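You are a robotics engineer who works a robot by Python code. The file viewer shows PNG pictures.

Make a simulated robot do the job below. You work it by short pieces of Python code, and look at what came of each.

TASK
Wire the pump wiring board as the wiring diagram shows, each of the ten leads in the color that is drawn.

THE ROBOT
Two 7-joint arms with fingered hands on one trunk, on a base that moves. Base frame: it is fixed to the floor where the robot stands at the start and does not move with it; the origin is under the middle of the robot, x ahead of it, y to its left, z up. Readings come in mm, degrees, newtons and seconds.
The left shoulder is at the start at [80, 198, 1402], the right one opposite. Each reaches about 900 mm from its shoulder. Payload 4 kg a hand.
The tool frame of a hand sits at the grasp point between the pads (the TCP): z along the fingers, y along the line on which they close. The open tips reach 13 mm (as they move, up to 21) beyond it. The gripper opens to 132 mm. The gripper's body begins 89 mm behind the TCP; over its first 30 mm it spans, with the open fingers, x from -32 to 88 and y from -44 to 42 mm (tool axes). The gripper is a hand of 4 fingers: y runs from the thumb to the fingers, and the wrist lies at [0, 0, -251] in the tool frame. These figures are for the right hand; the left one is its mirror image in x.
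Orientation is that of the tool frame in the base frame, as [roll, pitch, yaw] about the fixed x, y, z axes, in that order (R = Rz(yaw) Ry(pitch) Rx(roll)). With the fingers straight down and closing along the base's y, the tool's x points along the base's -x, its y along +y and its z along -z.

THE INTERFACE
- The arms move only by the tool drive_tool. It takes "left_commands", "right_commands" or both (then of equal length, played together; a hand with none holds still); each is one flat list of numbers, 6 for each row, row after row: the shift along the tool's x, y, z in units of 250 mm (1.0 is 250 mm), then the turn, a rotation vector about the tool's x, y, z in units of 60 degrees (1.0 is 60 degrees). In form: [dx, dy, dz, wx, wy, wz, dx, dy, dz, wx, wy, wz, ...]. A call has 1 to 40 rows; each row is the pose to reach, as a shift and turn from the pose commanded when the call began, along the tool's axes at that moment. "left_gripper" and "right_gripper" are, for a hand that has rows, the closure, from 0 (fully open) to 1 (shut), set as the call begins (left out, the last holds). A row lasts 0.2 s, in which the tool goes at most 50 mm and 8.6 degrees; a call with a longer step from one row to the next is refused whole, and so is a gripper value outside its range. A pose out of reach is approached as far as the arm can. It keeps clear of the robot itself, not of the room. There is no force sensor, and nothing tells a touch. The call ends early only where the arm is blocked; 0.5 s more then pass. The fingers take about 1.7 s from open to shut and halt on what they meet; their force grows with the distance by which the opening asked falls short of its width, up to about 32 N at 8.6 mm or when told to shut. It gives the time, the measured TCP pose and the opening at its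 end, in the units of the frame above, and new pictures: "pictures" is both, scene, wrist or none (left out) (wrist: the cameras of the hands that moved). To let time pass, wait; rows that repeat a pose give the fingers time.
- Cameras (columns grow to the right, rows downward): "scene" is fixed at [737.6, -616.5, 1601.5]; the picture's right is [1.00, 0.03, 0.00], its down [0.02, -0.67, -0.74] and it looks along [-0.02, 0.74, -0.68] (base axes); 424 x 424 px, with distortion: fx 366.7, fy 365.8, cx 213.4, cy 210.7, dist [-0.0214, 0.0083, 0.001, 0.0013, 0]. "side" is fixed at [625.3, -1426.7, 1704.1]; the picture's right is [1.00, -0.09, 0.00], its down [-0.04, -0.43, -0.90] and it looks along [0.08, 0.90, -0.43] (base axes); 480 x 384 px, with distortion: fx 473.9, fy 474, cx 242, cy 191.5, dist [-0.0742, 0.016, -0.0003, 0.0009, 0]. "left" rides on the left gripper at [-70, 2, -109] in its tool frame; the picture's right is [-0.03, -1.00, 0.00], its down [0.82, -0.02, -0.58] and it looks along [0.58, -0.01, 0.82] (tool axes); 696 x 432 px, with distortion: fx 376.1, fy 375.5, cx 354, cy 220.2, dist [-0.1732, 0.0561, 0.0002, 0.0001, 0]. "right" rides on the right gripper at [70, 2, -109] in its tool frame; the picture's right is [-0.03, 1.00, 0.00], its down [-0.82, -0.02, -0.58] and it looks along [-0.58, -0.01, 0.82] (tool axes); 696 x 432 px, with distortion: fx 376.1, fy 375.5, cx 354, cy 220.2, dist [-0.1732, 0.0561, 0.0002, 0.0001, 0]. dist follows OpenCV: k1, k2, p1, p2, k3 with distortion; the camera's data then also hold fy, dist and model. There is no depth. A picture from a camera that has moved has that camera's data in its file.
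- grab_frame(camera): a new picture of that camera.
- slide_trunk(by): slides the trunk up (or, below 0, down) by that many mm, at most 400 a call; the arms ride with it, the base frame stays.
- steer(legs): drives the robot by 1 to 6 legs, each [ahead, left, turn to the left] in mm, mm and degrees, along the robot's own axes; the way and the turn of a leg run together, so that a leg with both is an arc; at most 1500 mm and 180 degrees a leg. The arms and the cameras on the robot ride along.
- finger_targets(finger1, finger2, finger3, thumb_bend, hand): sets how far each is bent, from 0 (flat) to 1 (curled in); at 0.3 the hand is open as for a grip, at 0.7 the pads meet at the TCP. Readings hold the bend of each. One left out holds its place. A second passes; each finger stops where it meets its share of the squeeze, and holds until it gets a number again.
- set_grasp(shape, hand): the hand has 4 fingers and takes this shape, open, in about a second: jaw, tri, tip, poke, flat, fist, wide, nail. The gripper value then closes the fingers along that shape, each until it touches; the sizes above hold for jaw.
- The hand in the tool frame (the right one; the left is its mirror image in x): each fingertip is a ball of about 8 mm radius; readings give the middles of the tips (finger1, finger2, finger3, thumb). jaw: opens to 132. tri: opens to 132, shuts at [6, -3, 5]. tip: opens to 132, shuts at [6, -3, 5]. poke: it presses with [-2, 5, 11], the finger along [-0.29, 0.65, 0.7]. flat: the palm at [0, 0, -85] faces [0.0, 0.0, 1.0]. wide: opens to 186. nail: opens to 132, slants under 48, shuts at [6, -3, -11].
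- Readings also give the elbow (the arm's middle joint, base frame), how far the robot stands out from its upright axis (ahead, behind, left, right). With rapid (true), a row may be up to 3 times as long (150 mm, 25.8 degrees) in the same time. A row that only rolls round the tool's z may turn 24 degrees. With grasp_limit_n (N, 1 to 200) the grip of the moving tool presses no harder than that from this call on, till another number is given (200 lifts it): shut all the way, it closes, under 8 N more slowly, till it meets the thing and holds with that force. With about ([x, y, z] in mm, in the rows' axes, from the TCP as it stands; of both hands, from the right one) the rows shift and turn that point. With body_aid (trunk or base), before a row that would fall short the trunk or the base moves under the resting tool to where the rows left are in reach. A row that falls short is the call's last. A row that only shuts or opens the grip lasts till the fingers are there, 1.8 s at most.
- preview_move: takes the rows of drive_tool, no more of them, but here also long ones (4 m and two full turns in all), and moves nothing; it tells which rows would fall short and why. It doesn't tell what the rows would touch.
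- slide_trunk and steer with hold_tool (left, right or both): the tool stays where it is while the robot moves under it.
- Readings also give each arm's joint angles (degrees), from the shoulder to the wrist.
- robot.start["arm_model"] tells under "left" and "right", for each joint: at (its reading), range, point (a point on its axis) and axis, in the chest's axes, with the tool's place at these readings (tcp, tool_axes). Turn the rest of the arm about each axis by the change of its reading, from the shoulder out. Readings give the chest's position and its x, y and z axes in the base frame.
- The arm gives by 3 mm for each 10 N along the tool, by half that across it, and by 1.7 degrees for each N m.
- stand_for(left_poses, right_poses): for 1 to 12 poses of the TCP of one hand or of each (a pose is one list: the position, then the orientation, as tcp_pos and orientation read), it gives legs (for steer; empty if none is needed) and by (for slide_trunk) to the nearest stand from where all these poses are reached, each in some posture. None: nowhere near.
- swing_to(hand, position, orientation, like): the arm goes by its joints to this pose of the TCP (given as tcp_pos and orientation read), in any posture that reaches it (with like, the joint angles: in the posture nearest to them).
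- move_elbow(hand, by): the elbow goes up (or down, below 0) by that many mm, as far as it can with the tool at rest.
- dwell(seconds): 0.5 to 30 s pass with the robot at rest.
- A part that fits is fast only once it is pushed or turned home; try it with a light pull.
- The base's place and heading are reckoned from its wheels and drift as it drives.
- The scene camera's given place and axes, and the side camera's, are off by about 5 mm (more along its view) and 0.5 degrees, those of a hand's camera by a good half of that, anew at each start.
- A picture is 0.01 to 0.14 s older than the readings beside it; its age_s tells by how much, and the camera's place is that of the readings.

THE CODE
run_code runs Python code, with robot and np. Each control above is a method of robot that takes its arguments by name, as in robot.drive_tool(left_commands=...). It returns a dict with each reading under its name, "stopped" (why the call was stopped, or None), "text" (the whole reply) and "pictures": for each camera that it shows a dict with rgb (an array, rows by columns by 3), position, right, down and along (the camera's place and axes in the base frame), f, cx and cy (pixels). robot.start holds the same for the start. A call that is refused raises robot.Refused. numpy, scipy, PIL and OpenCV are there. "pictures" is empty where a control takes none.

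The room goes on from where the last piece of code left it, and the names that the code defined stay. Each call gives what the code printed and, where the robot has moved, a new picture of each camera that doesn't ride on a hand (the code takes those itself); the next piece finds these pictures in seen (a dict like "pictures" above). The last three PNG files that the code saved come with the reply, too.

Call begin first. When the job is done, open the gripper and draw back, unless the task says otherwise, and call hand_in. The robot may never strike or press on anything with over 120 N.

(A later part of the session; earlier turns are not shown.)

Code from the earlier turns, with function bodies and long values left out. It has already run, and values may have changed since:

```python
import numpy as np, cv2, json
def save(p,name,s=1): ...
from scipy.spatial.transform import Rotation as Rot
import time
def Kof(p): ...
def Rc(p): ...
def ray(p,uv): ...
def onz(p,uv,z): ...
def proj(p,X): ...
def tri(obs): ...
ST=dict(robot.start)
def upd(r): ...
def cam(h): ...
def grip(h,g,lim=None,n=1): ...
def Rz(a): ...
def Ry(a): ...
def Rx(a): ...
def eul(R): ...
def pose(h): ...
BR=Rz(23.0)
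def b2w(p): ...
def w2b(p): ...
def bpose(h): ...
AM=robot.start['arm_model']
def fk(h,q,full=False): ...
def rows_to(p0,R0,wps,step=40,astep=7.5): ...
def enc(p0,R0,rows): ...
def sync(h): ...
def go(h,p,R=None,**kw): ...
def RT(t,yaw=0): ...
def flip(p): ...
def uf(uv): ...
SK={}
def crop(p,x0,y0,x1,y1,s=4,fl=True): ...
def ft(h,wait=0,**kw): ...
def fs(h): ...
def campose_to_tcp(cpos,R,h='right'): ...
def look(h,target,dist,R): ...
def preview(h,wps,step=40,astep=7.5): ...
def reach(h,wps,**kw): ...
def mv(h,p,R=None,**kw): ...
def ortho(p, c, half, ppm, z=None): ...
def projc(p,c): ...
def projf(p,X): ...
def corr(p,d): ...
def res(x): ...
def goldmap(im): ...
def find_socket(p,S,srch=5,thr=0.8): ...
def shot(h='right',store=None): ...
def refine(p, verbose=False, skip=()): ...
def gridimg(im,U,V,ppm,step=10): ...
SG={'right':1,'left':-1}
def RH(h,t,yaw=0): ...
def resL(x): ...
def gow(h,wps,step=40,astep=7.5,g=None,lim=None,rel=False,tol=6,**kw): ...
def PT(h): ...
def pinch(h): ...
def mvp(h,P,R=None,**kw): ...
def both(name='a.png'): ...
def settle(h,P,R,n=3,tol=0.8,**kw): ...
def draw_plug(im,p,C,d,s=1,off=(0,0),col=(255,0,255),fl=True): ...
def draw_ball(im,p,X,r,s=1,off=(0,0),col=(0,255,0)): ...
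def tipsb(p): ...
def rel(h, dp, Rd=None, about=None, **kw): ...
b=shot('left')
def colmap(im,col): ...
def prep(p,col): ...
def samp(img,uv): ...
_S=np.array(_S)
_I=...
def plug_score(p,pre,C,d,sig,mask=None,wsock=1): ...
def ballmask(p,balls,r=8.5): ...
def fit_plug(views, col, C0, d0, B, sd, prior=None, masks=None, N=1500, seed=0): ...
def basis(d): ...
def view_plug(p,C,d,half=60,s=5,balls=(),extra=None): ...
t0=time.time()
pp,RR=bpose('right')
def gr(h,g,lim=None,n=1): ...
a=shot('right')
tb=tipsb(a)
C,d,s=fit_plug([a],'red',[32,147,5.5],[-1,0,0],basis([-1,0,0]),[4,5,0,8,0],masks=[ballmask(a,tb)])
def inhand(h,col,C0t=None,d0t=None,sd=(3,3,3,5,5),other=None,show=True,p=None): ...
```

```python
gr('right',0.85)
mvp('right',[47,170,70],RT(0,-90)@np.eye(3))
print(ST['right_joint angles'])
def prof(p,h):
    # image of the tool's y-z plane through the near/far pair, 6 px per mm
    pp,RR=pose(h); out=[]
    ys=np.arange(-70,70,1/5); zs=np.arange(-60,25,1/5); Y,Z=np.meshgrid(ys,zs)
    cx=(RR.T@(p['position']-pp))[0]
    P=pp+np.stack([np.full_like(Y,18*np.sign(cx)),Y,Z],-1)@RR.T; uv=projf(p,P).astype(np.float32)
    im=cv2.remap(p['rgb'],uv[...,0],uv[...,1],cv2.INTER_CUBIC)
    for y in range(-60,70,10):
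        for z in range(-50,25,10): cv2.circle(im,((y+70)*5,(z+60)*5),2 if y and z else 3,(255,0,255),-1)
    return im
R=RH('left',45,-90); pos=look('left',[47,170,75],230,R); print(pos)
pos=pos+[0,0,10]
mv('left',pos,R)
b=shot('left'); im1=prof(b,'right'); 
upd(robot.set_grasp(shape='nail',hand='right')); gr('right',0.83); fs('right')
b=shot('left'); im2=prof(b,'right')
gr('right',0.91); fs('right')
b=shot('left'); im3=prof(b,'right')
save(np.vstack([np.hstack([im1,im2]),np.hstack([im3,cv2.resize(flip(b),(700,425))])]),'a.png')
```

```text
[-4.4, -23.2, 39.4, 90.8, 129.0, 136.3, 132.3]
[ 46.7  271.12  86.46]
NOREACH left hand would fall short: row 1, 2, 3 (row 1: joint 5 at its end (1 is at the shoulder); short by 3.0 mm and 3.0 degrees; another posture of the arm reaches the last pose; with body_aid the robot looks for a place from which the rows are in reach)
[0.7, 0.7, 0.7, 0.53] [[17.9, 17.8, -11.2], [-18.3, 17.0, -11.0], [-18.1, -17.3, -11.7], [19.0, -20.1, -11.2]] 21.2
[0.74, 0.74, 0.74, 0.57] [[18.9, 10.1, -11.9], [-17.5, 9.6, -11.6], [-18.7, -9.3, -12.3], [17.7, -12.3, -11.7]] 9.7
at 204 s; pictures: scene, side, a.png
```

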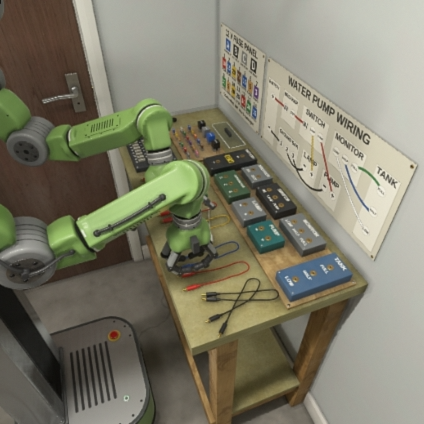

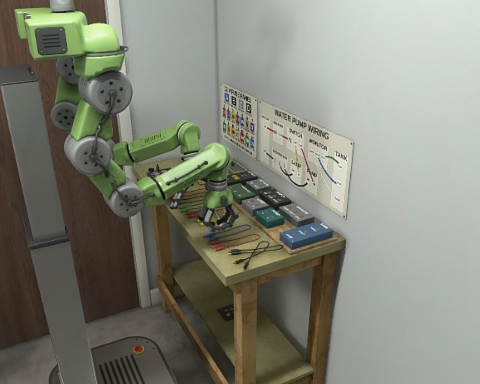

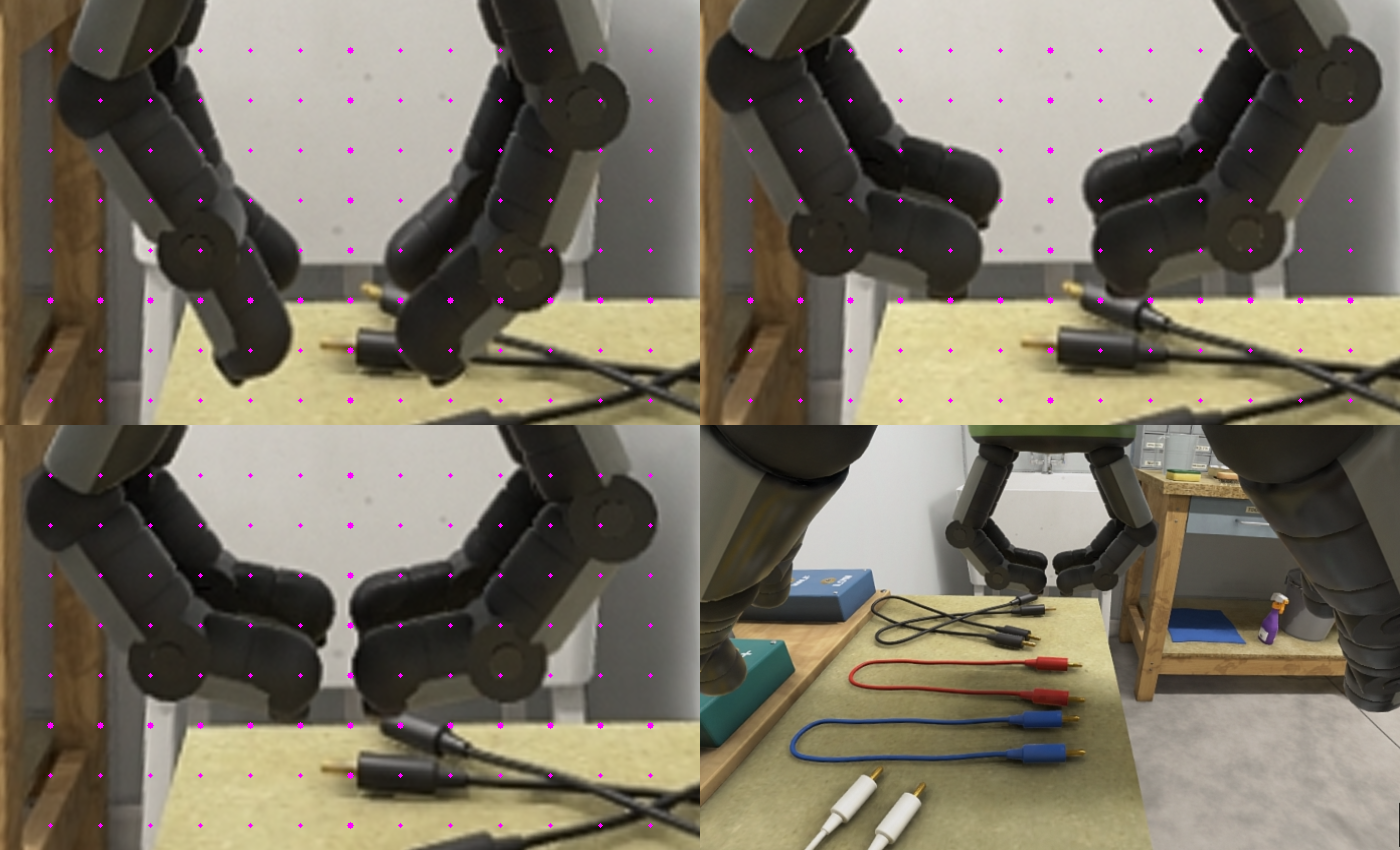

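```python
mvp('right',[47,139,40],RT(0))
upd(robot.set_grasp(shape='jaw',hand='right')); gr('right',0.86,lim=200); fs('right')
def locate(h,col,C0,d0,sd=(4,5,0,8,0),show=True,p=None):
    a=p or shot(h); tb=tipsb(a)
    C,d,s=fit_plug([a],col,C0,d0,basis(d0),sd,masks=[ballmask(a,tb)])
    print('plug',C,d,'score %.1f'%s)
    if show: save(view_plug(a,C,d,100,3,tb),'loc.png')
    return C,d,a
def tcp_from(p):
    # tool pose from the (uncorrected) camera reading, averaged with the TCP reading
    h=p['h']; r=p['raw']; return r['position']-p['tR']@np.array([70.*SG[h],2,-109])
mvp('right',[47,139,22],RT(0))
C,d,a=locate('right','red',[31,139,5.5],[-1,0,0])
now=w2b(tcp_from(a))+bpose('right')[1]@PT('right'); print(now,pinch('right'))
tg=C-15*d; tg[2]=9.5
rel('right',tg-now,step=5); print(pinch('right'))
gr('right',0.955); fs('right'); print(pinch('right'))
rel('right',[0,0,20],step=6); fs('right')
upd(robot.dwell(seconds=3)); fs('right')
o=inhand('right','red',other=shot('left'))
```

```text
[0.66, 0.65, 0.65, 0.65] [[18.6, 14.5, 5.7], [-17.5, 15.2, 5.1], [-17.7, -16.9, 4.9], [18.2, -17.4, 5.9]] 16.5
plug [ 31.59 142.66   5.5 ] [-1.    0.04  0.  ] score 52.7
[ 48.36 140.32  21.32] [ 47.97 140.64  22.73]
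[ 44.09 141.78   9.83]
[0.7, 0.71, 0.71, 0.67] [[18.2, 7.7, 4.5], [-17.6, 6.9, 3.7], [-18.2, -5.8, 3.0], [17.6, -10.9, 5.0]] 6.3
[ 44.13 141.84   9.83]
[0.68, 0.68, 0.69, 0.68] [[18.2, 11.2, 5.3], [-18.7, 11.0, 5.5], [-18.3, -11.3, 4.7], [17.6, -10.9, 5.0]] 5.7
[0.68, 0.68, 0.69, 0.68] [[18.2, 11.2, 5.3], [-18.7, 11.0, 5.5], [-18.3, -11.3, 4.7], [17.6, -10.9, 5.0]] 5.7
in tool [32.15 -1.58 31.25] [ 0.98 -0.01  0.2 ] b=78.7 score 75.5 tips [18.2 11.2  5.3] [ 17.6 -10.9   5. ]
at 218 s; pictures: scene, side, loc.png, ih.png
```

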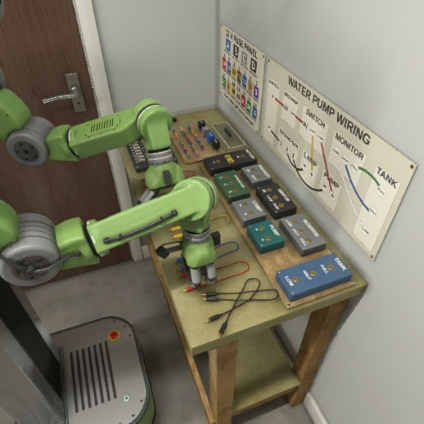

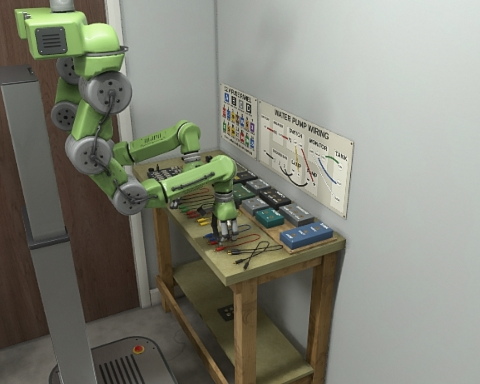

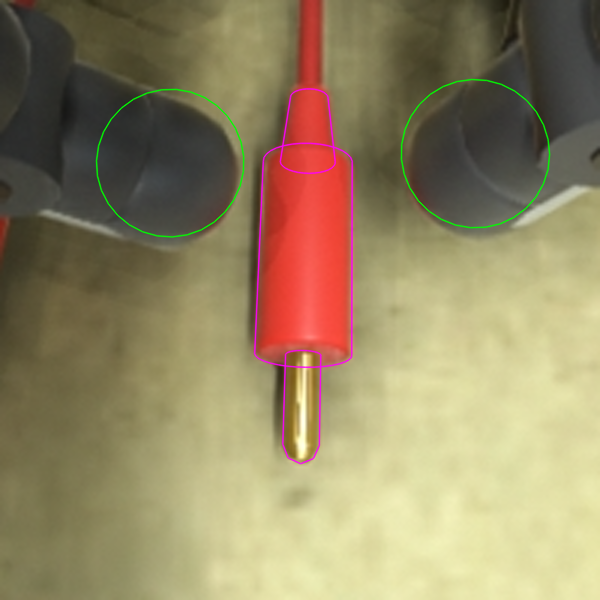

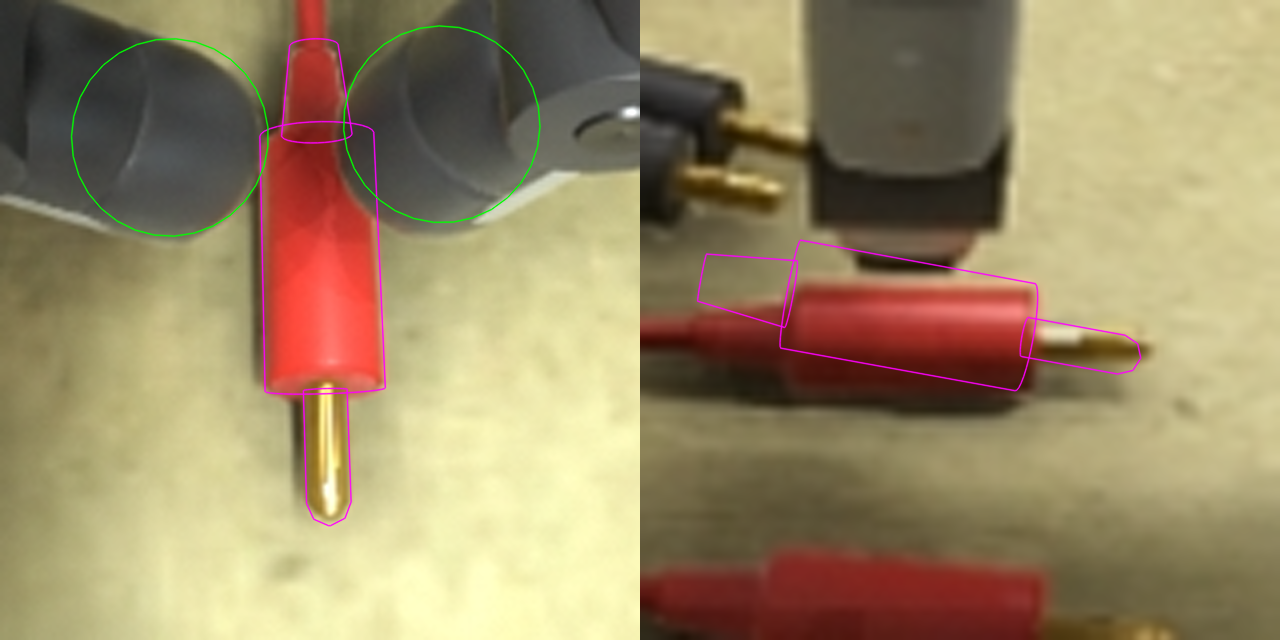

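```python
gr('right',0.86); 
mvp('right',[47,141,22],RT(0))
C,d,a=locate('right','red',[31,141,5.5],[-1,0,0],show=False)
def pnow(a):
    h=a['h']; return w2b((tcp_from(a)+a['tp'])/2)+BR.T@a['tR']@PT(h)
now=pnow(a)
tg=C-15*d; tg[2]=9.0
rel('right',tg-now,step=5); print(pinch('right')); fs('right')
gr('right',1.0,lim=5); fs('right'); print(pinch('right'))
b1=shot('left'); a1=shot('right')
rel('right',[0,0,20],step=6); fs('right')
upd(robot.dwell(seconds=3)); fs('right')
o=inhand('right','red',other=shot('left'))
save(np.hstack([crop(a1,270,220,430,380,4),crop(b1,305,190,385,270,8)]),'a.png')
```

```text
plug [ 30.56 140.1    5.5 ] [-1. -0. -0.] score 53.7
[ 47.09 139.39   9.21]
[0.65, 0.65, 0.64, 0.64] [[17.5, 16.8, 4.9], [-17.5, 16.0, 4.6], [-18.4, -16.6, 5.0], [18.0, -16.8, 4.6]] 18.7
[0.67, 0.69, 0.68, 0.68] [[18.2, 12.6, 4.5], [-18.3, 9.8, 5.3], [-17.6, -10.4, 5.4], [18.7, -10.9, 5.7]] 6.1
[ 47.13 138.62   9.04]
[0.68, 0.71, 0.71, 0.69] [[18.2, 12.6, 4.5], [-18.4, 5.7, 4.0], [-17.9, -5.4, 4.6], [18.0, -8.9, 4.6]] 3.4
[0.68, 0.71, 0.71, 0.69] [[18.2, 12.6, 4.5], [-18.4, 5.7, 4.0], [-17.9, -5.4, 4.6], [18.0, -8.9, 4.6]] 3.4
in tool [31.98  1.65 11.09] [1.   0.02 0.04] b=87.8 score 87.1 tips [18.2 12.6  4.5] [18.  -8.9  4.6]
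at 225 s; pictures: scene, side, ih.png, a.png
```

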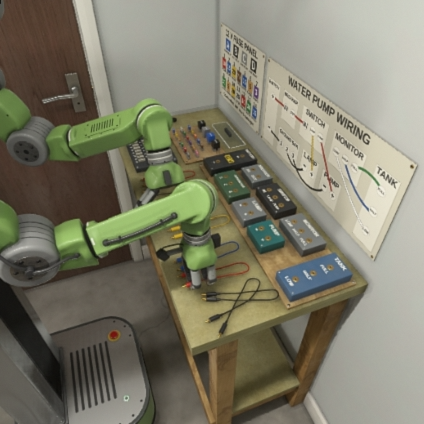

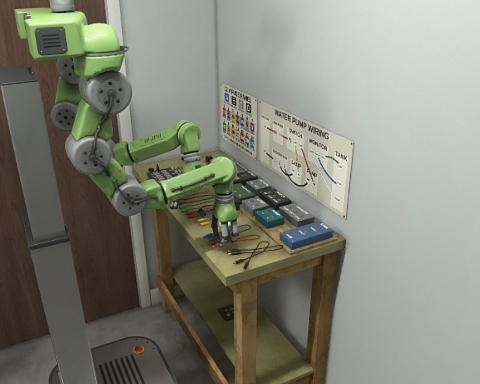

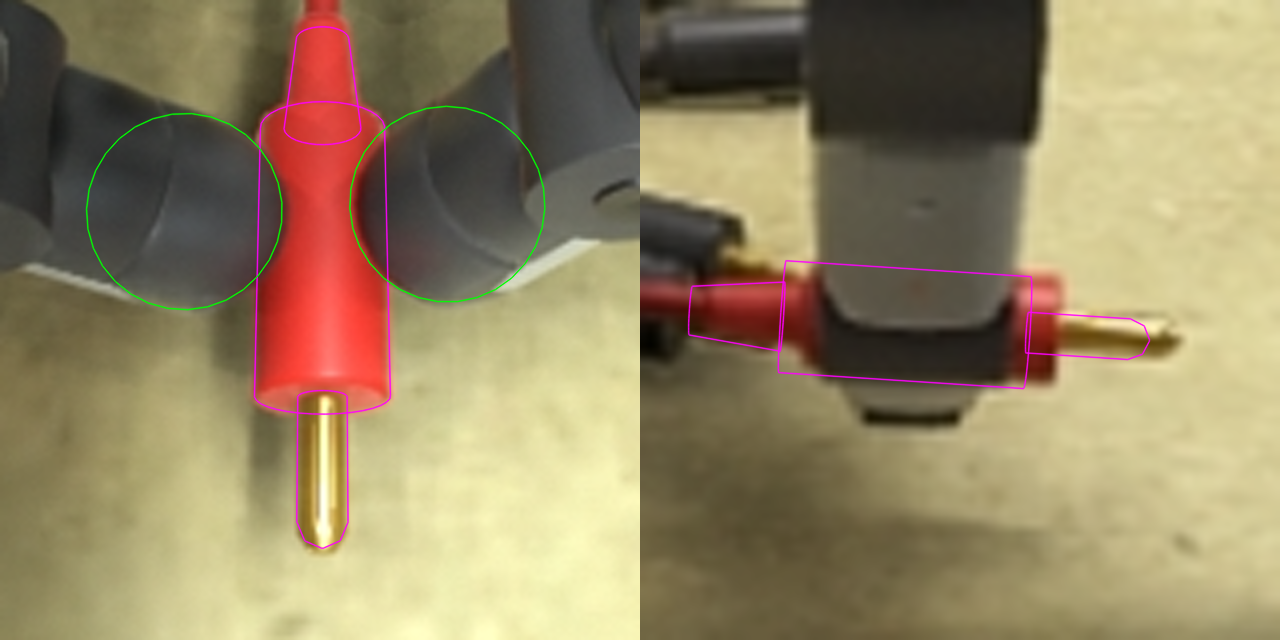

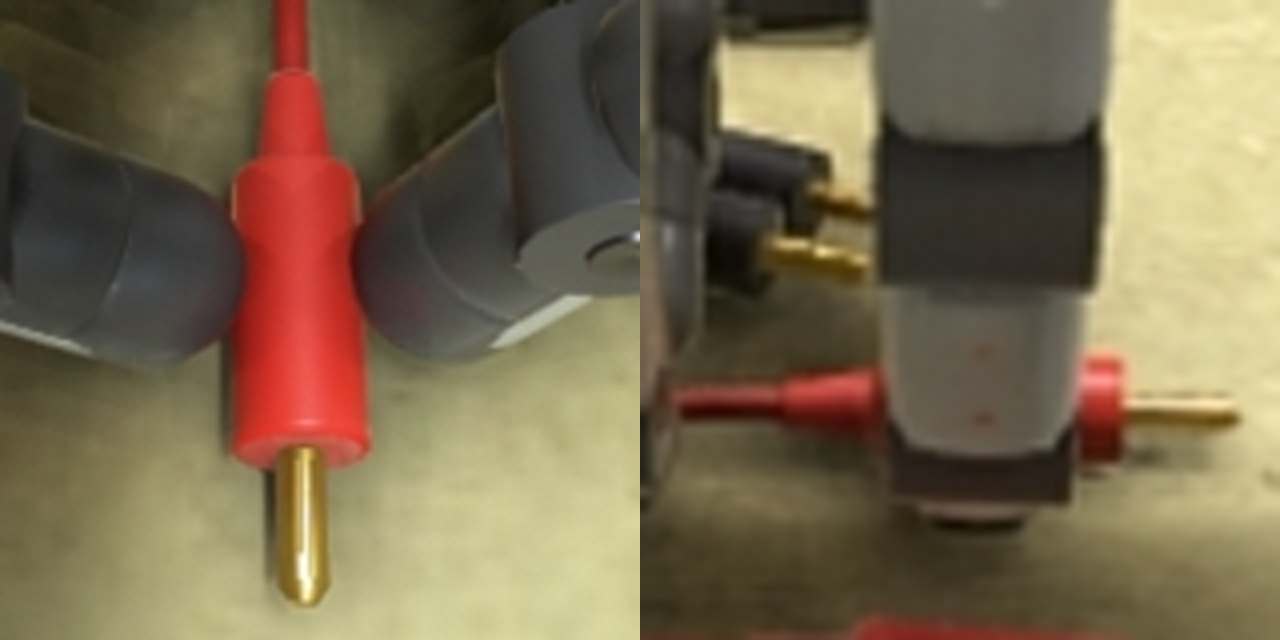

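```python
rel('right',[30,0,90],step=15); fs('right')
upd(robot.dwell(seconds=3)); fs('right')
b=shot('left')
o=inhand('right','red',other=b)
save(flip(b),'a.png',1.5)
```

```text
[0.68, 0.71, 0.71, 0.69] [[18.2, 12.6, 4.5], [-18.4, 5.7, 4.0], [-17.9, -5.4, 4.6], [18.0, -8.9, 4.6]] 3.4
[0.7, 0.71, 0.71, 0.7] [[18.4, 5.5, 5.7], [-17.7, 6.1, 5.2], [-17.7, -5.7, 4.6], [18.7, -5.4, 5.8]] 0.1
in tool [27.28 -6.03  9.19] [ 1.    0.01 -0.03] b=91.6 score 42.8 tips [18.4  5.5  5.7] [18.7 -5.4  5.8]
at 230 s; pictures: scene, side, ih.png, a.png
```

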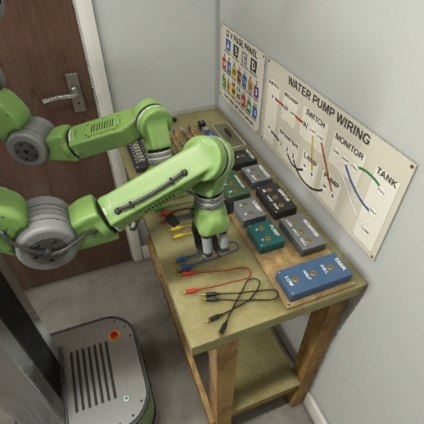

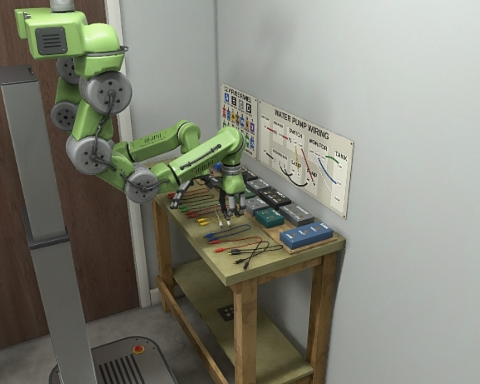

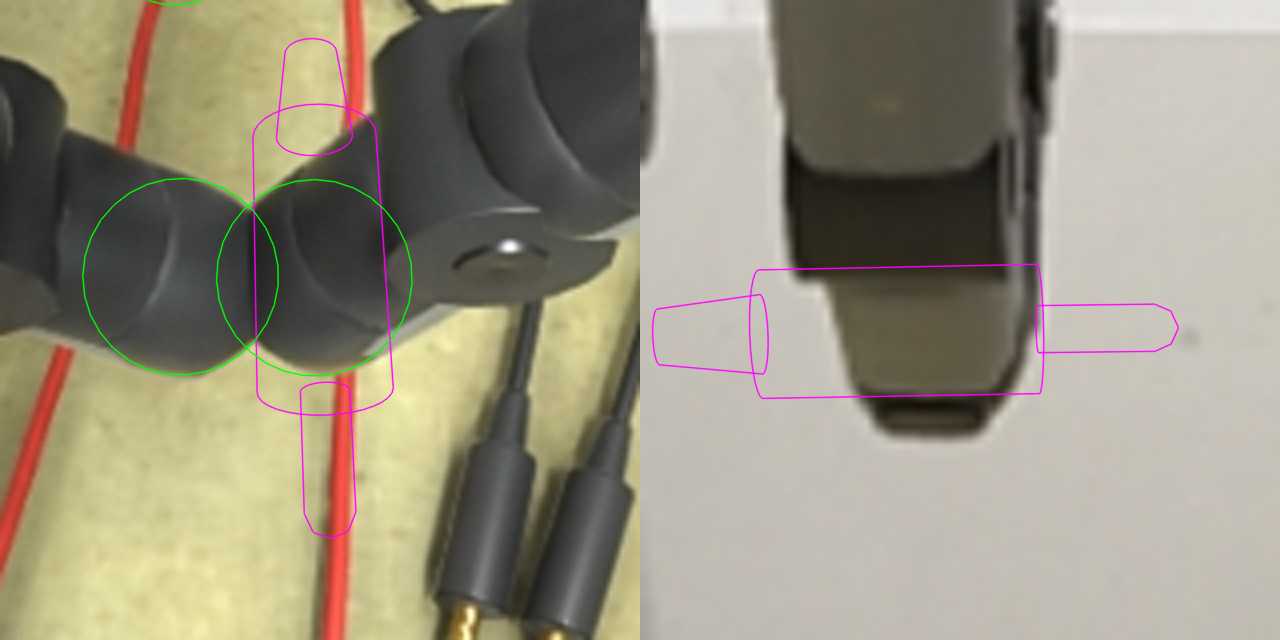

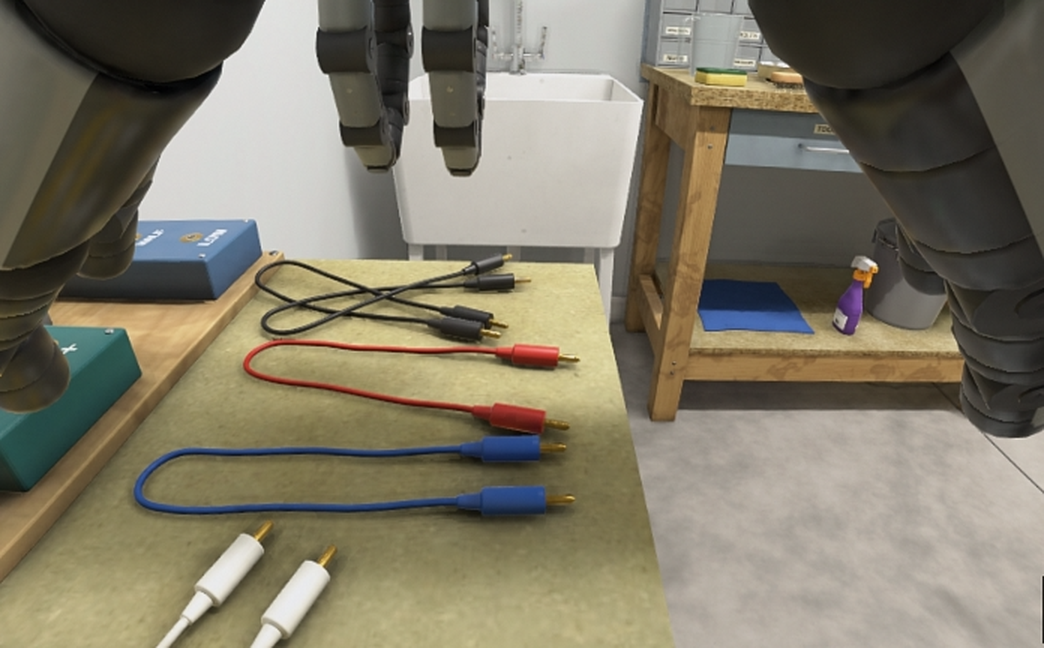

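```python
upd(robot.set_grasp(shape='nail',hand='right')); gr('right',0.83,lim=200); fs('right')
mvp('right',[47,135,40],RT(0))
a=shot('right')
save(gridimg(*ortho(a,[70,140,5.5],(70,100),5),5),'a.png')
```

```text
[0.69, 0.69, 0.69, 0.53] [[18.0, 19.0, -10.7], [-18.0, 18.6, -10.7], [-17.3, -19.1, -11.1], [18.5, -19.0, -10.9]] 21.1
at 236 s; pictures: scene, side, a.png
```

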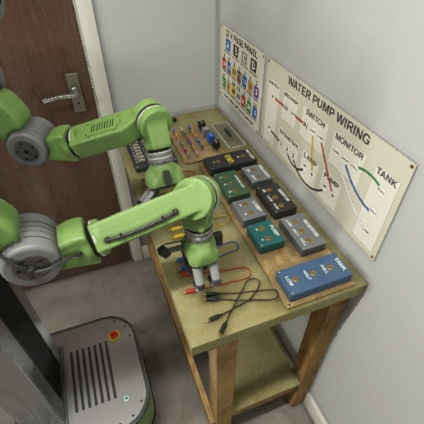

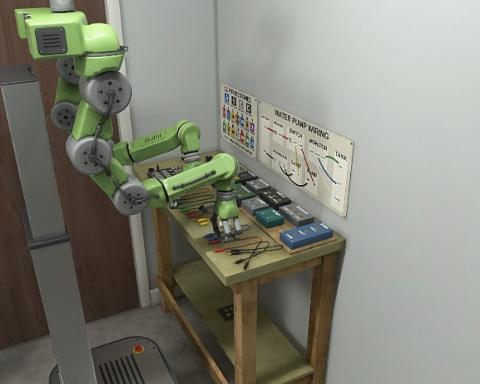

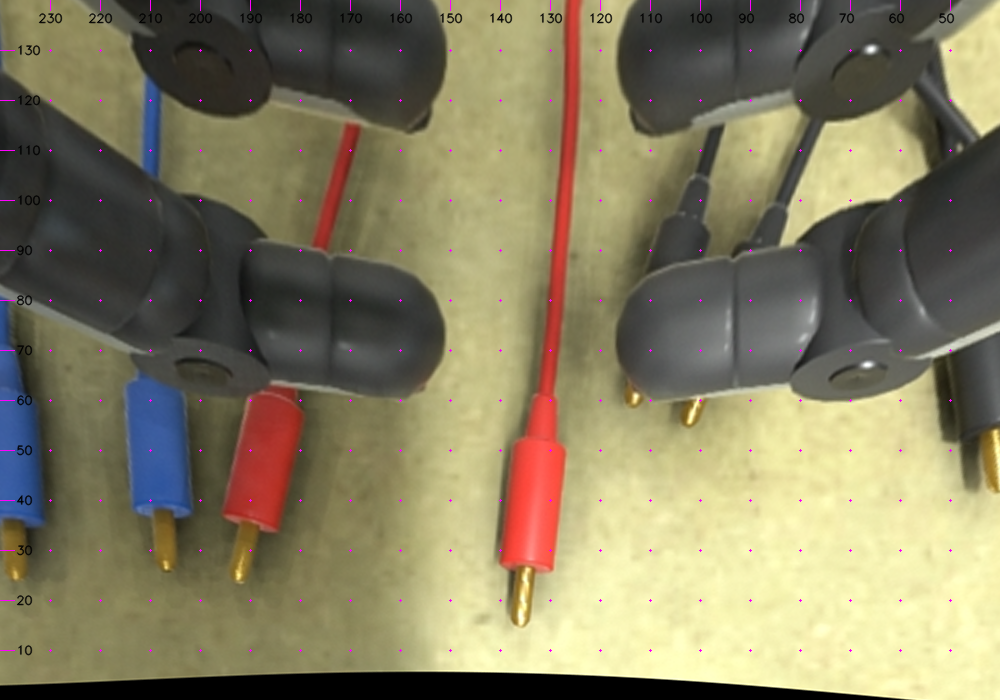

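```python
PP={'right':np.array([-18.,0,-11]),'left':np.array([-18.,0,5])}
def PT(h): return PP[h]
C,d,a=locate('right','red',[26,134.7,5.5],[-1,0.09,0],sd=(2,2,0,4,0),show=False,p=a)
yaw=np.degrees(np.arctan2(-d[1],-d[0])); print(yaw)
tg=C-12*d; tg[2]=24
mvp('right',tg,RT(0,yaw))
C,d,a=locate('right','red',C,d,sd=(2,2,0,4,0))
tg=C-12*d; tg[2]=8.5
rel('right',tg-pnow(a),step=5); print(pinch('right')); fs('right')
gr('right',1.0,lim=5); fs('right'); print(pinch('right'))
rel('right',[0,0,14],step=6); fs('right')
ims=[]
for i in range(4):
    a=shot('right'); ims.append(crop(a,290,130,410,290,3))
    upd(robot.dwell(seconds=6)); fs('right')
b=shot('left')
save(np.vstack([np.hstack(ims),cv2.resize(crop(b,260,170,440,290,4),(1440,960))[200:700]]),'a.png')
```

```text
plug [ 26.43 134.74   5.5 ] [-0.99  0.11 -0.  ] score 54.9
-6.52660035443477
plug [ 27.98 133.9    5.5 ] [-0.99  0.11 -0.  ] score 51.0
[ 40.03 133.02  10.24]
[0.69, 0.69, 0.69, 0.53] [[18.0, 19.0, -10.7], [-18.0, 18.6, -10.7], [-17.3, -19.1, -11.1], [18.5, -19.0, -10.9]] 21.0
[0.76, 0.73, 0.74, 0.86] [[17.9, 4.7, -11.4], [-17.7, 12.1, -11.4], [-17.9, -9.6, -11.3], [18.3, -6.7, -12.2]] 2.0
[ 40.07 133.11  10.44]
[0.76, 0.73, 0.74, 0.86] [[17.9, 4.7, -11.4], [-17.7, 12.1, -11.4], [-17.9, -9.6, -11.3], [17.9, -7.3, -10.1]] 1.7
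[0.76, 0.73, 0.74, 0.86] [[17.9, 4.7, -11.4], [-17.7, 12.1, -11.4], [-17.9, -9.6, -11.3], [17.9, -7.3, -10.1]] 1.7
[0.76, 0.73, 0.74, 0.86] [[17.9, 4.7, -11.4], [-18.5, 11.0, -11.0], [-17.9, -9.6, -11.3], [17.9, -7.3, -10.1]] 1.7
[0.76, 0.73, 0.74, 0.86] [[17.9, 4.7, -11.4], [-18.5, 11.0, -11.0], [-17.9, -9.6, -11.3], [17.9, -7.3, -10.1]] 1.7
[0.76, 0.73, 0.74, 0.86] [[17.9, 4.7, -11.4], [-18.5, 11.0, -11.0], [-17.9, -9.6, -11.3], [17.9, -7.3, -10.1]] 1.7
at 264 s; pictures: scene, side, loc.png, a.png
```

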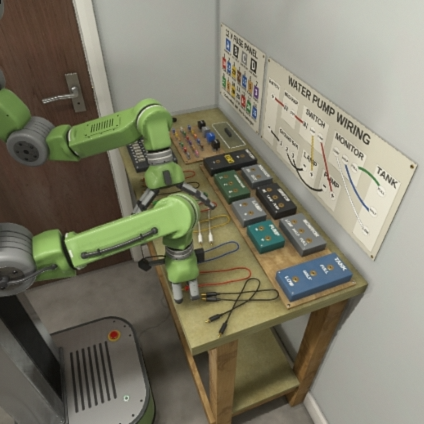

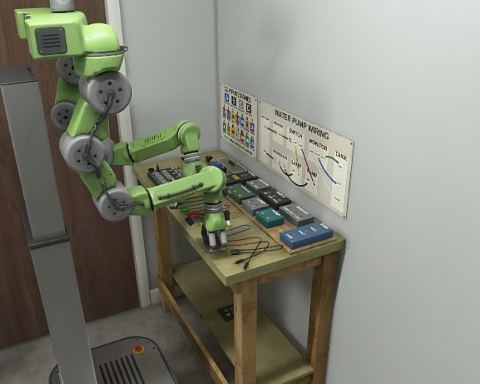

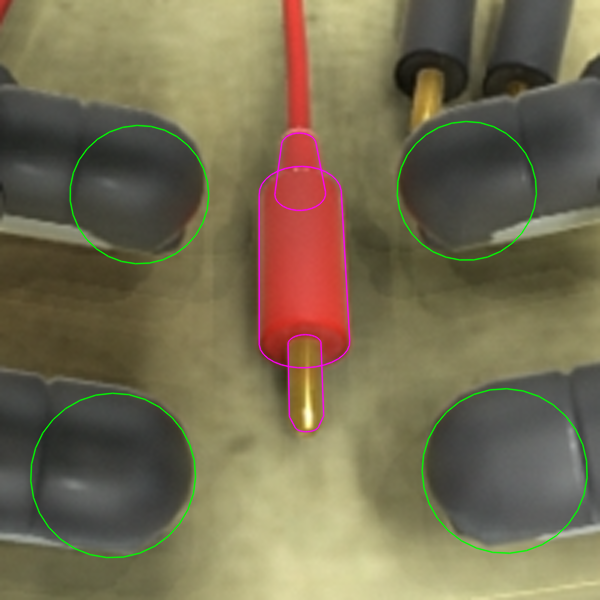

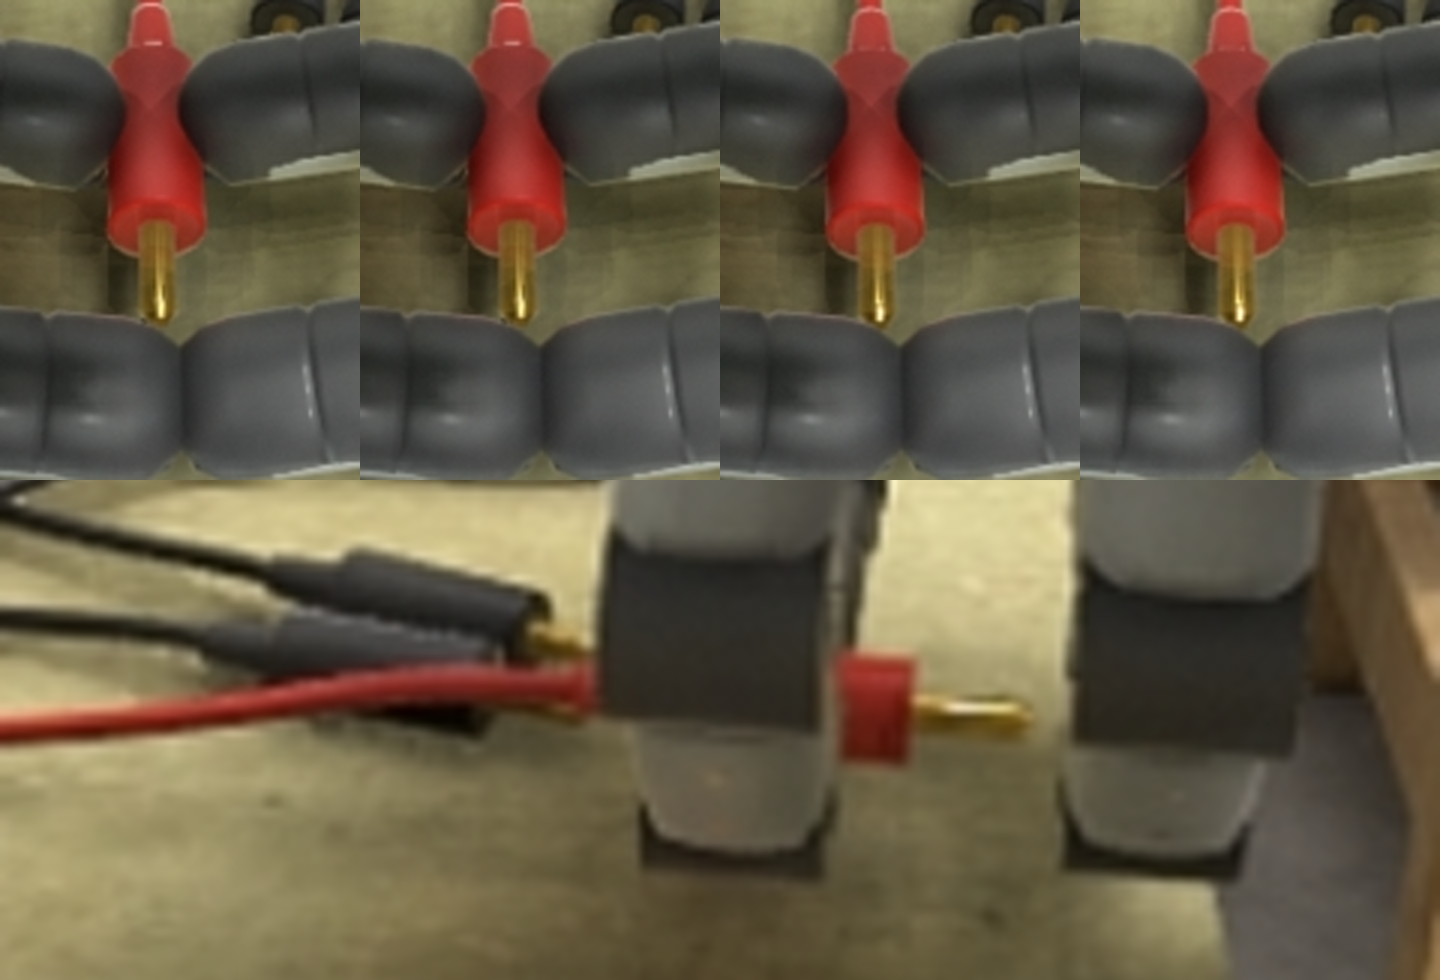

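```python
ims=[]
def snap(): 
    a=shot('right'); ims.append(crop(a,300,130,400,260,3)); return a
snap()
upd(robot.dwell(seconds=30)); fs('right'); snap()
gr('right',1.0,lim=12); upd(robot.dwell(seconds=2)); fs('right'); snap()
upd(robot.dwell(seconds=15)); fs('right'); a=snap()
save(np.hstack(ims),'a.png')
o=inhand('right','red',np.array([-5.,1,-5.5]),np.array([1.,0,0]),other=shot('left'),p=a)
```

```text
[0.76, 0.73, 0.74, 0.86] [[17.9, 4.7, -11.4], [-18.5, 11.0, -11.0], [-17.9, -9.6, -11.3], [17.9, -7.3, -10.1]] 1.7
[0.76, 0.73, 0.74, 0.86] [[17.6, 3.7, -12.3], [-18.5, 11.0, -11.0], [-17.9, -9.6, -11.3], [18.2, -6.4, -12.1]] 0.5
[0.76, 0.73, 0.74, 0.86] [[17.6, 3.7, -12.3], [-18.5, 11.0, -11.0], [-17.9, -9.6, -11.3], [18.2, -6.4, -12.1]] 0.5
in tool [-3.88 -0.24 -4.19] [1.   0.   0.06] b=86.3 score 80.9 tips [ 17.6   3.7 -12.3] [ 18.2  -6.4 -12.1]
at 312 s; pictures: scene, side, a.png, ih.png
```

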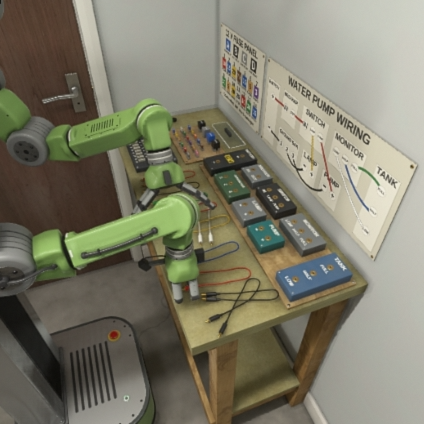

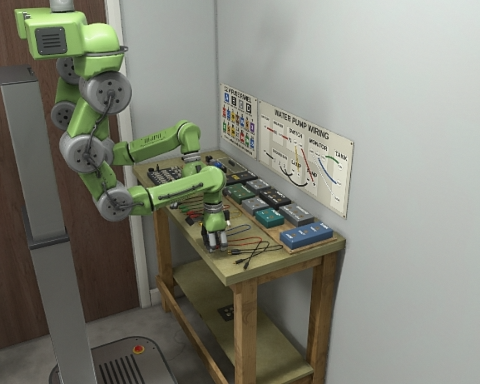

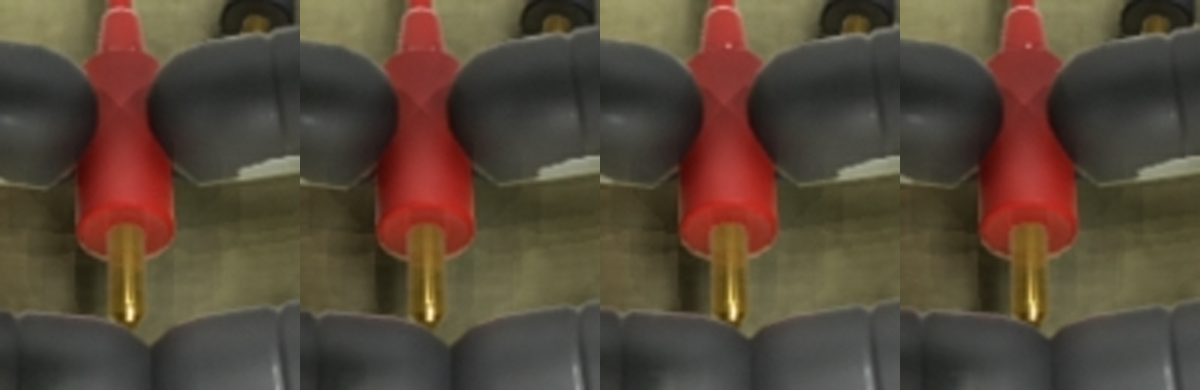

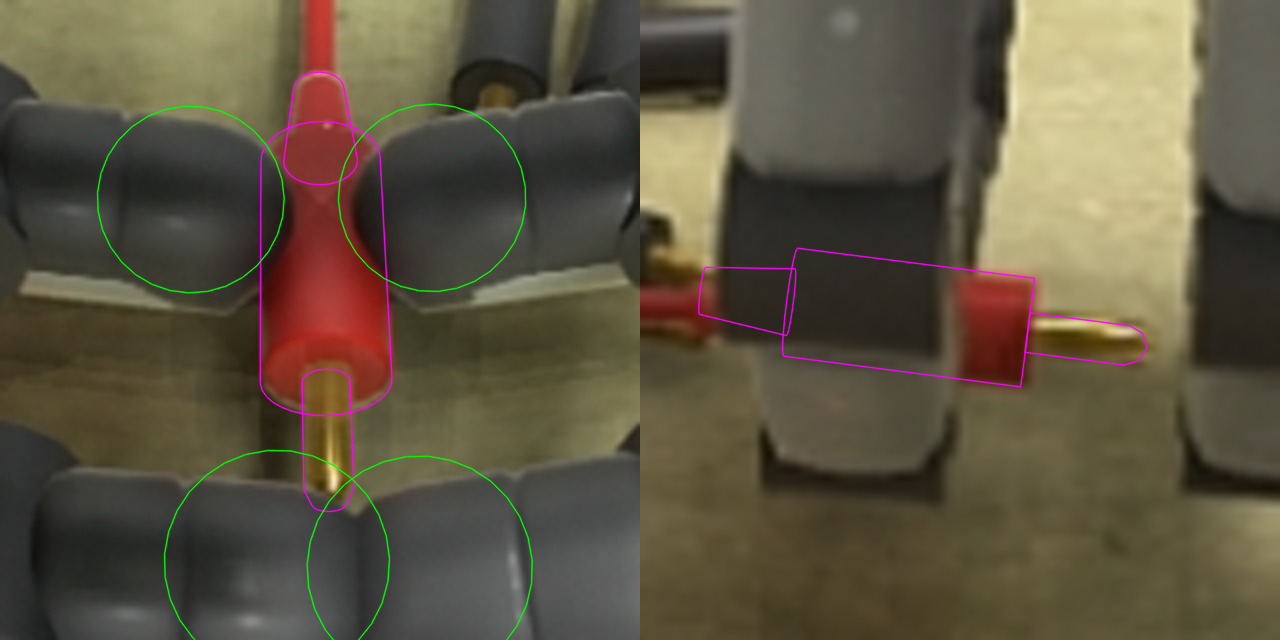

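```python
def ik_all(h,p,R,pitch,chest_z=None):
    # bench pose -> joint solutions for given pitch of joint-5 axis (deg, up positive)
    m=AM[h]; C=np.array(ST['chest axes']).T; c=np.array(ST['chest position'],float)
    if chest_z is not None: c[2]=chest_z
    Pw=C.T@(b2w(p)-c); Rw=C.T@BR@R; pts=np.array(m['point']);ax=np.array(m['axis']);ax/=np.linalg.norm(ax,axis=1)[:,None];at=np.array(m['at'])
    R0=np.array(m['tool_axes']).T; wl=R0.T@(pts[5]-np.array(m['tcp'])); W=Pw+Rw@wl
    S=pts[1]; az0=np.arctan2(*(pts[5]-S)[[1,0]]); az=np.arctan2(*(W-S)[[1,0]]); e0=np.array([np.cos(az0),np.sin(az0),0])
    pl=lambda v: complex(v@e0,v[2])
    L1,L2,L3=pl(pts[2]-pts[1]),pl(pts[3]-pts[2]),pl(pts[5]-pts[3]); p0=np.angle(pl(ax[4]))
    a3=np.radians(pitch)-p0; E=complex(np.hypot(*(W-S)[:2]),(W-S)[2])-L3*np.exp(1j*a3)
    cs=(abs(E)**2-abs(L1)**2-abs(L2)**2)/(2*abs(L1)*abs(L2))
    if abs(cs)>1: return []
    out=[]
    for sg in(1,-1):
        g=sg*np.arccos(cs); t1=np.angle(E)-np.angle(abs(L1)+abs(L2)*np.exp(1j*g)); a1=t1-np.angle(L1); a2=t1+g-np.angle(L2)
        wrap=lambda a:(a+180)%360-180
        q=at.copy(); q[0]+=np.degrees(az-az0)*np.sign(ax[0][2]); q[1]+=np.degrees(a1); q[2]+=np.degrees(a2-a1); q[3]+=np.degrees(a3-a2); q[:4]=wrap(q[:4])
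        Ra=np.eye(3)
        for i in range(4): Ra=Ra@Rot.from_rotvec(ax[i]*np.radians(q[i]-at[i])).as_matrix()
        M=Ra.T@Rw@R0.T; t=M@ax[6]; w1,w2=ax[4],ax[5]; c12=w1@w2
        al=(c12*(w2@ax[6])-w1@t)/(c12**2-1); be=(c12*(w1@t)-w2@ax[6])/(c12**2-1); x12=np.cross(w1,w2)
        g2=(1-al*al-be*be-2*al*be*c12)/(x12@x12)
        if g2<0: continue
        def ang(w,u,v):
            u=u-w*(w@u);v=v-w*(w@v);return np.arctan2(w@np.cross(u,v),u@v)
        for s2 in(1,-1):
            z=al*w1+be*w2+s2*np.sqrt(g2)*x12; t6=ang(w2,ax[6],z); t5=ang(w1,z,t)
            M7=(Rot.from_rotvec(w1*t5)*Rot.from_rotvec(w2*t6)).as_matrix().T@M; t7=ang(ax[6],w2,M7@w2)
            qq=q.copy(); qq[4:]=wrap(at[4:]+np.degrees([t5,t6,t7])); rg=np.array(m['range'])
            out.append((qq,np.minimum(qq-rg[:,0],rg[:,1]-qq)))
    return out
def ik_list(h,p,R,chest_z=None):
    res={1:[],-1:[]}
    for pit in range(-80,60,5):
        for q,mg in ik_all(h,p,R,pit,chest_z):
            if mg[:4].min()>0: res[int(np.sign(q[5]) or 1)].append((pit,q,mg.min()))
    return res
def ik_show(h,p,R,chest_z=None):
    r=ik_list(h,p,R,chest_z)
    for b in(1,-1):
        if not r[b]: print('  none'); continue
        L=r[b]; best=L[len(L)//2]; print('  br',b,'pitch',L[0][0],L[-1][0],'mid',np.round(best[1]),'mg',round(best[2]),'| j5',round(L[0][1][4]),round(L[-1][1][4]),'j7',round(L[0][1][6]),round(L[-1][1][6]))
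p,R=bpose('right'); print(ST['right_joint angles']); ik_show('right',p,R)
def RP(h,t,yaw):  # camera on the far/top side; t = pitch forward
    return RH(h,t,yaw)@Rz(180)
for h in('right','left'):
    for nm,p,R in [('pick',[60,140 if h=='right' else 520,0],RP(h,0,0)),('mid',[150,250 if h=='right' else 410,120],RP(h,45,0))]+[(k,SK[k]+[5,0,36],RP(h,90,0)) for k in('TF','MF','SP','KO','B+','TL','P-','G1')]:
        print(h,nm); ik_show(h,np.array(p,float),R)
```

```text
[-1.4, -27.9, 37.0, 86.5, 140.3, 117.9, 57.3]
  br 1 pitch -10 10 mid [ -1. -39.  59.  70. 145. 110.  62.] mg 19 | j5 151 136 j7 68 53
  br -1 pitch -10 10 mid [  -1.  -39.   59.   70.   35. -110.  -48.] mg 27 | j5 29 44 j7 -54 -39
right pick
  br 1 pitch -15 5 mid [  -2.  -33.   65.   53.  148.  102. -120.] mg 16 | j5 154 141 j7 -115 -127
  br -1 pitch -15 5 mid [  -2.  -33.   65.   53.   32. -102.  124.] mg 30 | j5 26 39 j7 118 131
right mid
  br 1 pitch -5 15 mid [-27. -45.  61.  79. 140.  65. -75.] mg 21 | j5 140 138 j7 -66 -83
  br -1 pitch -5 15 mid [-27. -45.  61.  79.  -5. -65. 140.] mg 21 | j5 -12 1 j7 142 140
right TF
  br 1 pitch -45 -40 mid [ 11.  31.  -5.  23. -30.  48.  91.] mg 21 | j5 -30 -30 j7 87 91
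  br -1 pitch -45 -40 mid [ 11.  31.  -5.  23. 175. -48. -64.] mg -11 | j5 178 175 j7 -65 -64
right MF
  br 1 pitch -45 -40 mid [-3. 24.  7. 19. -8. 47. 75.] mg 17 | j5 -10 -8 j7 74 75
  br -1 pitch -45 -40 mid [  -3.   24.    7.   19. -164.  -47.  -81.] mg 0 | j5 -163 -164 j7 -79 -81
right SP
  none
  none
right KO
  none
  none
right B+
  none
  none
right TL
  br 1 pitch -40 -30 mid [ 14. -10.  38.  27. -36.  44.  99.] mg 25 | j5 -36 -38 j7 94 104
  br -1 pitch -40 -30 mid [ 14. -10.  38.  27. 166. -44. -58.] mg -2 | j5 170 162 j7 -60 -56
right P-
  br 1 pitch -40 -30 mid [-20.  -8.  36.  27.  19.  46.  53.] mg 25 | j5 15 24 j7 55 50
  br -1 pitch -40 -30 mid [ -20.   -8.   36.   27. -137.  -46. -103.] mg 25 | j5 -139 -135 j7 -98 -109
right G1
  none
  none
left pick
  none
  none
left mid
  none
  none
left TF
  none
  none
left MF
  none
  none
left SP
  none
  none
left KO
  none
  none
left B+
  none
  none
left TL
  none
  none
left P-
  none
  none
left G1
  none
  none
at 312 s; pictures: none, as the robot has not moved
```

```python
import inspect
_src=None
def ik_all(h,p,R,pitch,chest_z=None):
    m=AM[h]; C=np.array(ST['chest axes']).T; c=np.array(ST['chest position'],float)
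    if chest_z is not None: c[2]=chest_z
    Pw=C.T@(b2w(p)-c); Rw=C.T@BR@R; pts=np.array(m['point']);ax=np.array(m['axis']);ax/=np.linalg.norm(ax,axis=1)[:,None];at=np.array(m['at'])
    R0=np.array(m['tool_axes']).T; wl=R0.T@(pts[5]-np.array(m['tcp'])); W=Pw+Rw@wl
    S=pts[1]; az0=np.arctan2(*(pts[5]-S)[[1,0]]); az=np.arctan2(*(W-S)[[1,0]]); e0=np.array([np.cos(az0),np.sin(az0),0])
    pl=lambda v: complex(v@e0,v[2])
    L1,L2,L3=pl(pts[2]-pts[1]),pl(pts[3]-pts[2]),pl(pts[5]-pts[3]); p0=np.angle(pl(pts[5]-pts[4]))
    a3=np.radians(pitch)-p0; E=complex(np.hypot(*(W-S)[:2]),(W-S)[2])-L3*np.exp(1j*a3)
    cs=(abs(E)**2-abs(L1)**2-abs(L2)**2)/(2*abs(L1)*abs(L2))
    if abs(cs)>1: return []
    out=[];wrap=lambda a:(a+180)%360-180
    def ang(w,u,v):
        u=u-w*(w@u);v=v-w*(w@v);return np.arctan2(w@np.cross(u,v),u@v)
    for sg in(1,-1):
        g=sg*np.arccos(cs); t1=np.angle(E)-np.angle(abs(L1)+abs(L2)*np.exp(1j*g)); a1=t1-np.angle(L1); a2=t1+g-np.angle(L2)
        q=at.copy(); q[0]+=np.degrees(az-az0)*np.sign(ax[0][2]); q[1]+=np.degrees(a1); q[2]+=np.degrees(a2-a1); q[3]+=np.degrees(a3-a2); q[:4]=wrap(q[:4])
        Ra=np.eye(3)
        for i in range(4): Ra=Ra@Rot.from_rotvec(ax[i]*np.radians(q[i]-at[i])).as_matrix()
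        M=Ra.T@Rw@R0.T; t=M@ax[6]; w1,w2=ax[4],ax[5]; c12=w1@w2
        al=(c12*(w2@ax[6])-w1@t)/(c12**2-1); be=(c12*(w1@t)-w2@ax[6])/(c12**2-1); x12=np.cross(w1,w2)
        g2=(1-al*al-be*be-2*al*be*c12)/(x12@x12)
        if g2<0: continue
        for s2 in(1,-1):
            z=al*w1+be*w2+s2*np.sqrt(g2)*x12; t6=ang(w2,ax[6],z); t5=ang(w1,z,t)
            M7=(Rot.from_rotvec(w1*t5)*Rot.from_rotvec(w2*t6)).as_matrix().T@M; t7=ang(ax[6],w2,M7@w2)
            qq=q.copy(); qq[4:]=wrap(at[4:]+np.degrees([t5,t6,t7])); rg=np.array(m['range'])
            out.append((qq,np.minimum(qq-rg[:,0],rg[:,1]-qq)))
    return out
rel('right',[0,0,-12],step=5); gr('right',0.83,lim=200); rel('right',[0,0,30],step=10)
upd(robot.set_grasp(shape='nail',hand='right')); gr('right',0.9)
mv('right',[60,100,60],RT(0))
R=RH('left',50,-60); print(mv('left',[120,480,200],RH('left',25,-70)), mv('left',[60,420,230],R),ST['left_joint angles'])
b=shot('left')
def side_prof(p,h,y=0):
    pp,RR=pose(h); xs=np.arange(-110,130,1/2.5); zs=np.arange(-340,25,1/2.5); X,Z=np.meshgrid(xs,zs)
    P=pp+np.stack([X,np.full_like(X,y),Z],-1)@RR.T; uv=projf(p,P).astype(np.float32)
    im=cv2.remap(p['rgb'],uv[...,0],uv[...,1],cv2.INTER_CUBIC)
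    for x_ in range(-100,130,20):
        for z in range(-320,25,20): cv2.circle(im,(int((x_+110)*2.5),int((z+340)*2.5)),3 if x_==0 or z%100==0 else 1,(255,0,255),-1)
    return im
save(side_prof(b,'right'),'a.png'); save(flip(b),'b.png')
print(pose('right')[1].T@(b['position']-pose('right')[0]))
```

```text
NOREACH left hand would fall short: row 3, 4 (row 3: joint 5 at its end (1 is at the shoulder); short by 18.0 mm and 5.0 degrees; another posture of the arm reaches the last pose; with body_aid the robot looks for a place from which the rows are in reach)
True False [9.6, -19.1, 54.2, 85.7, 145.6, 149.2, -38.1]
[ -21.28  479.14 -209.08]
at 321 s; pictures: scene, side, a.png, b.png
```

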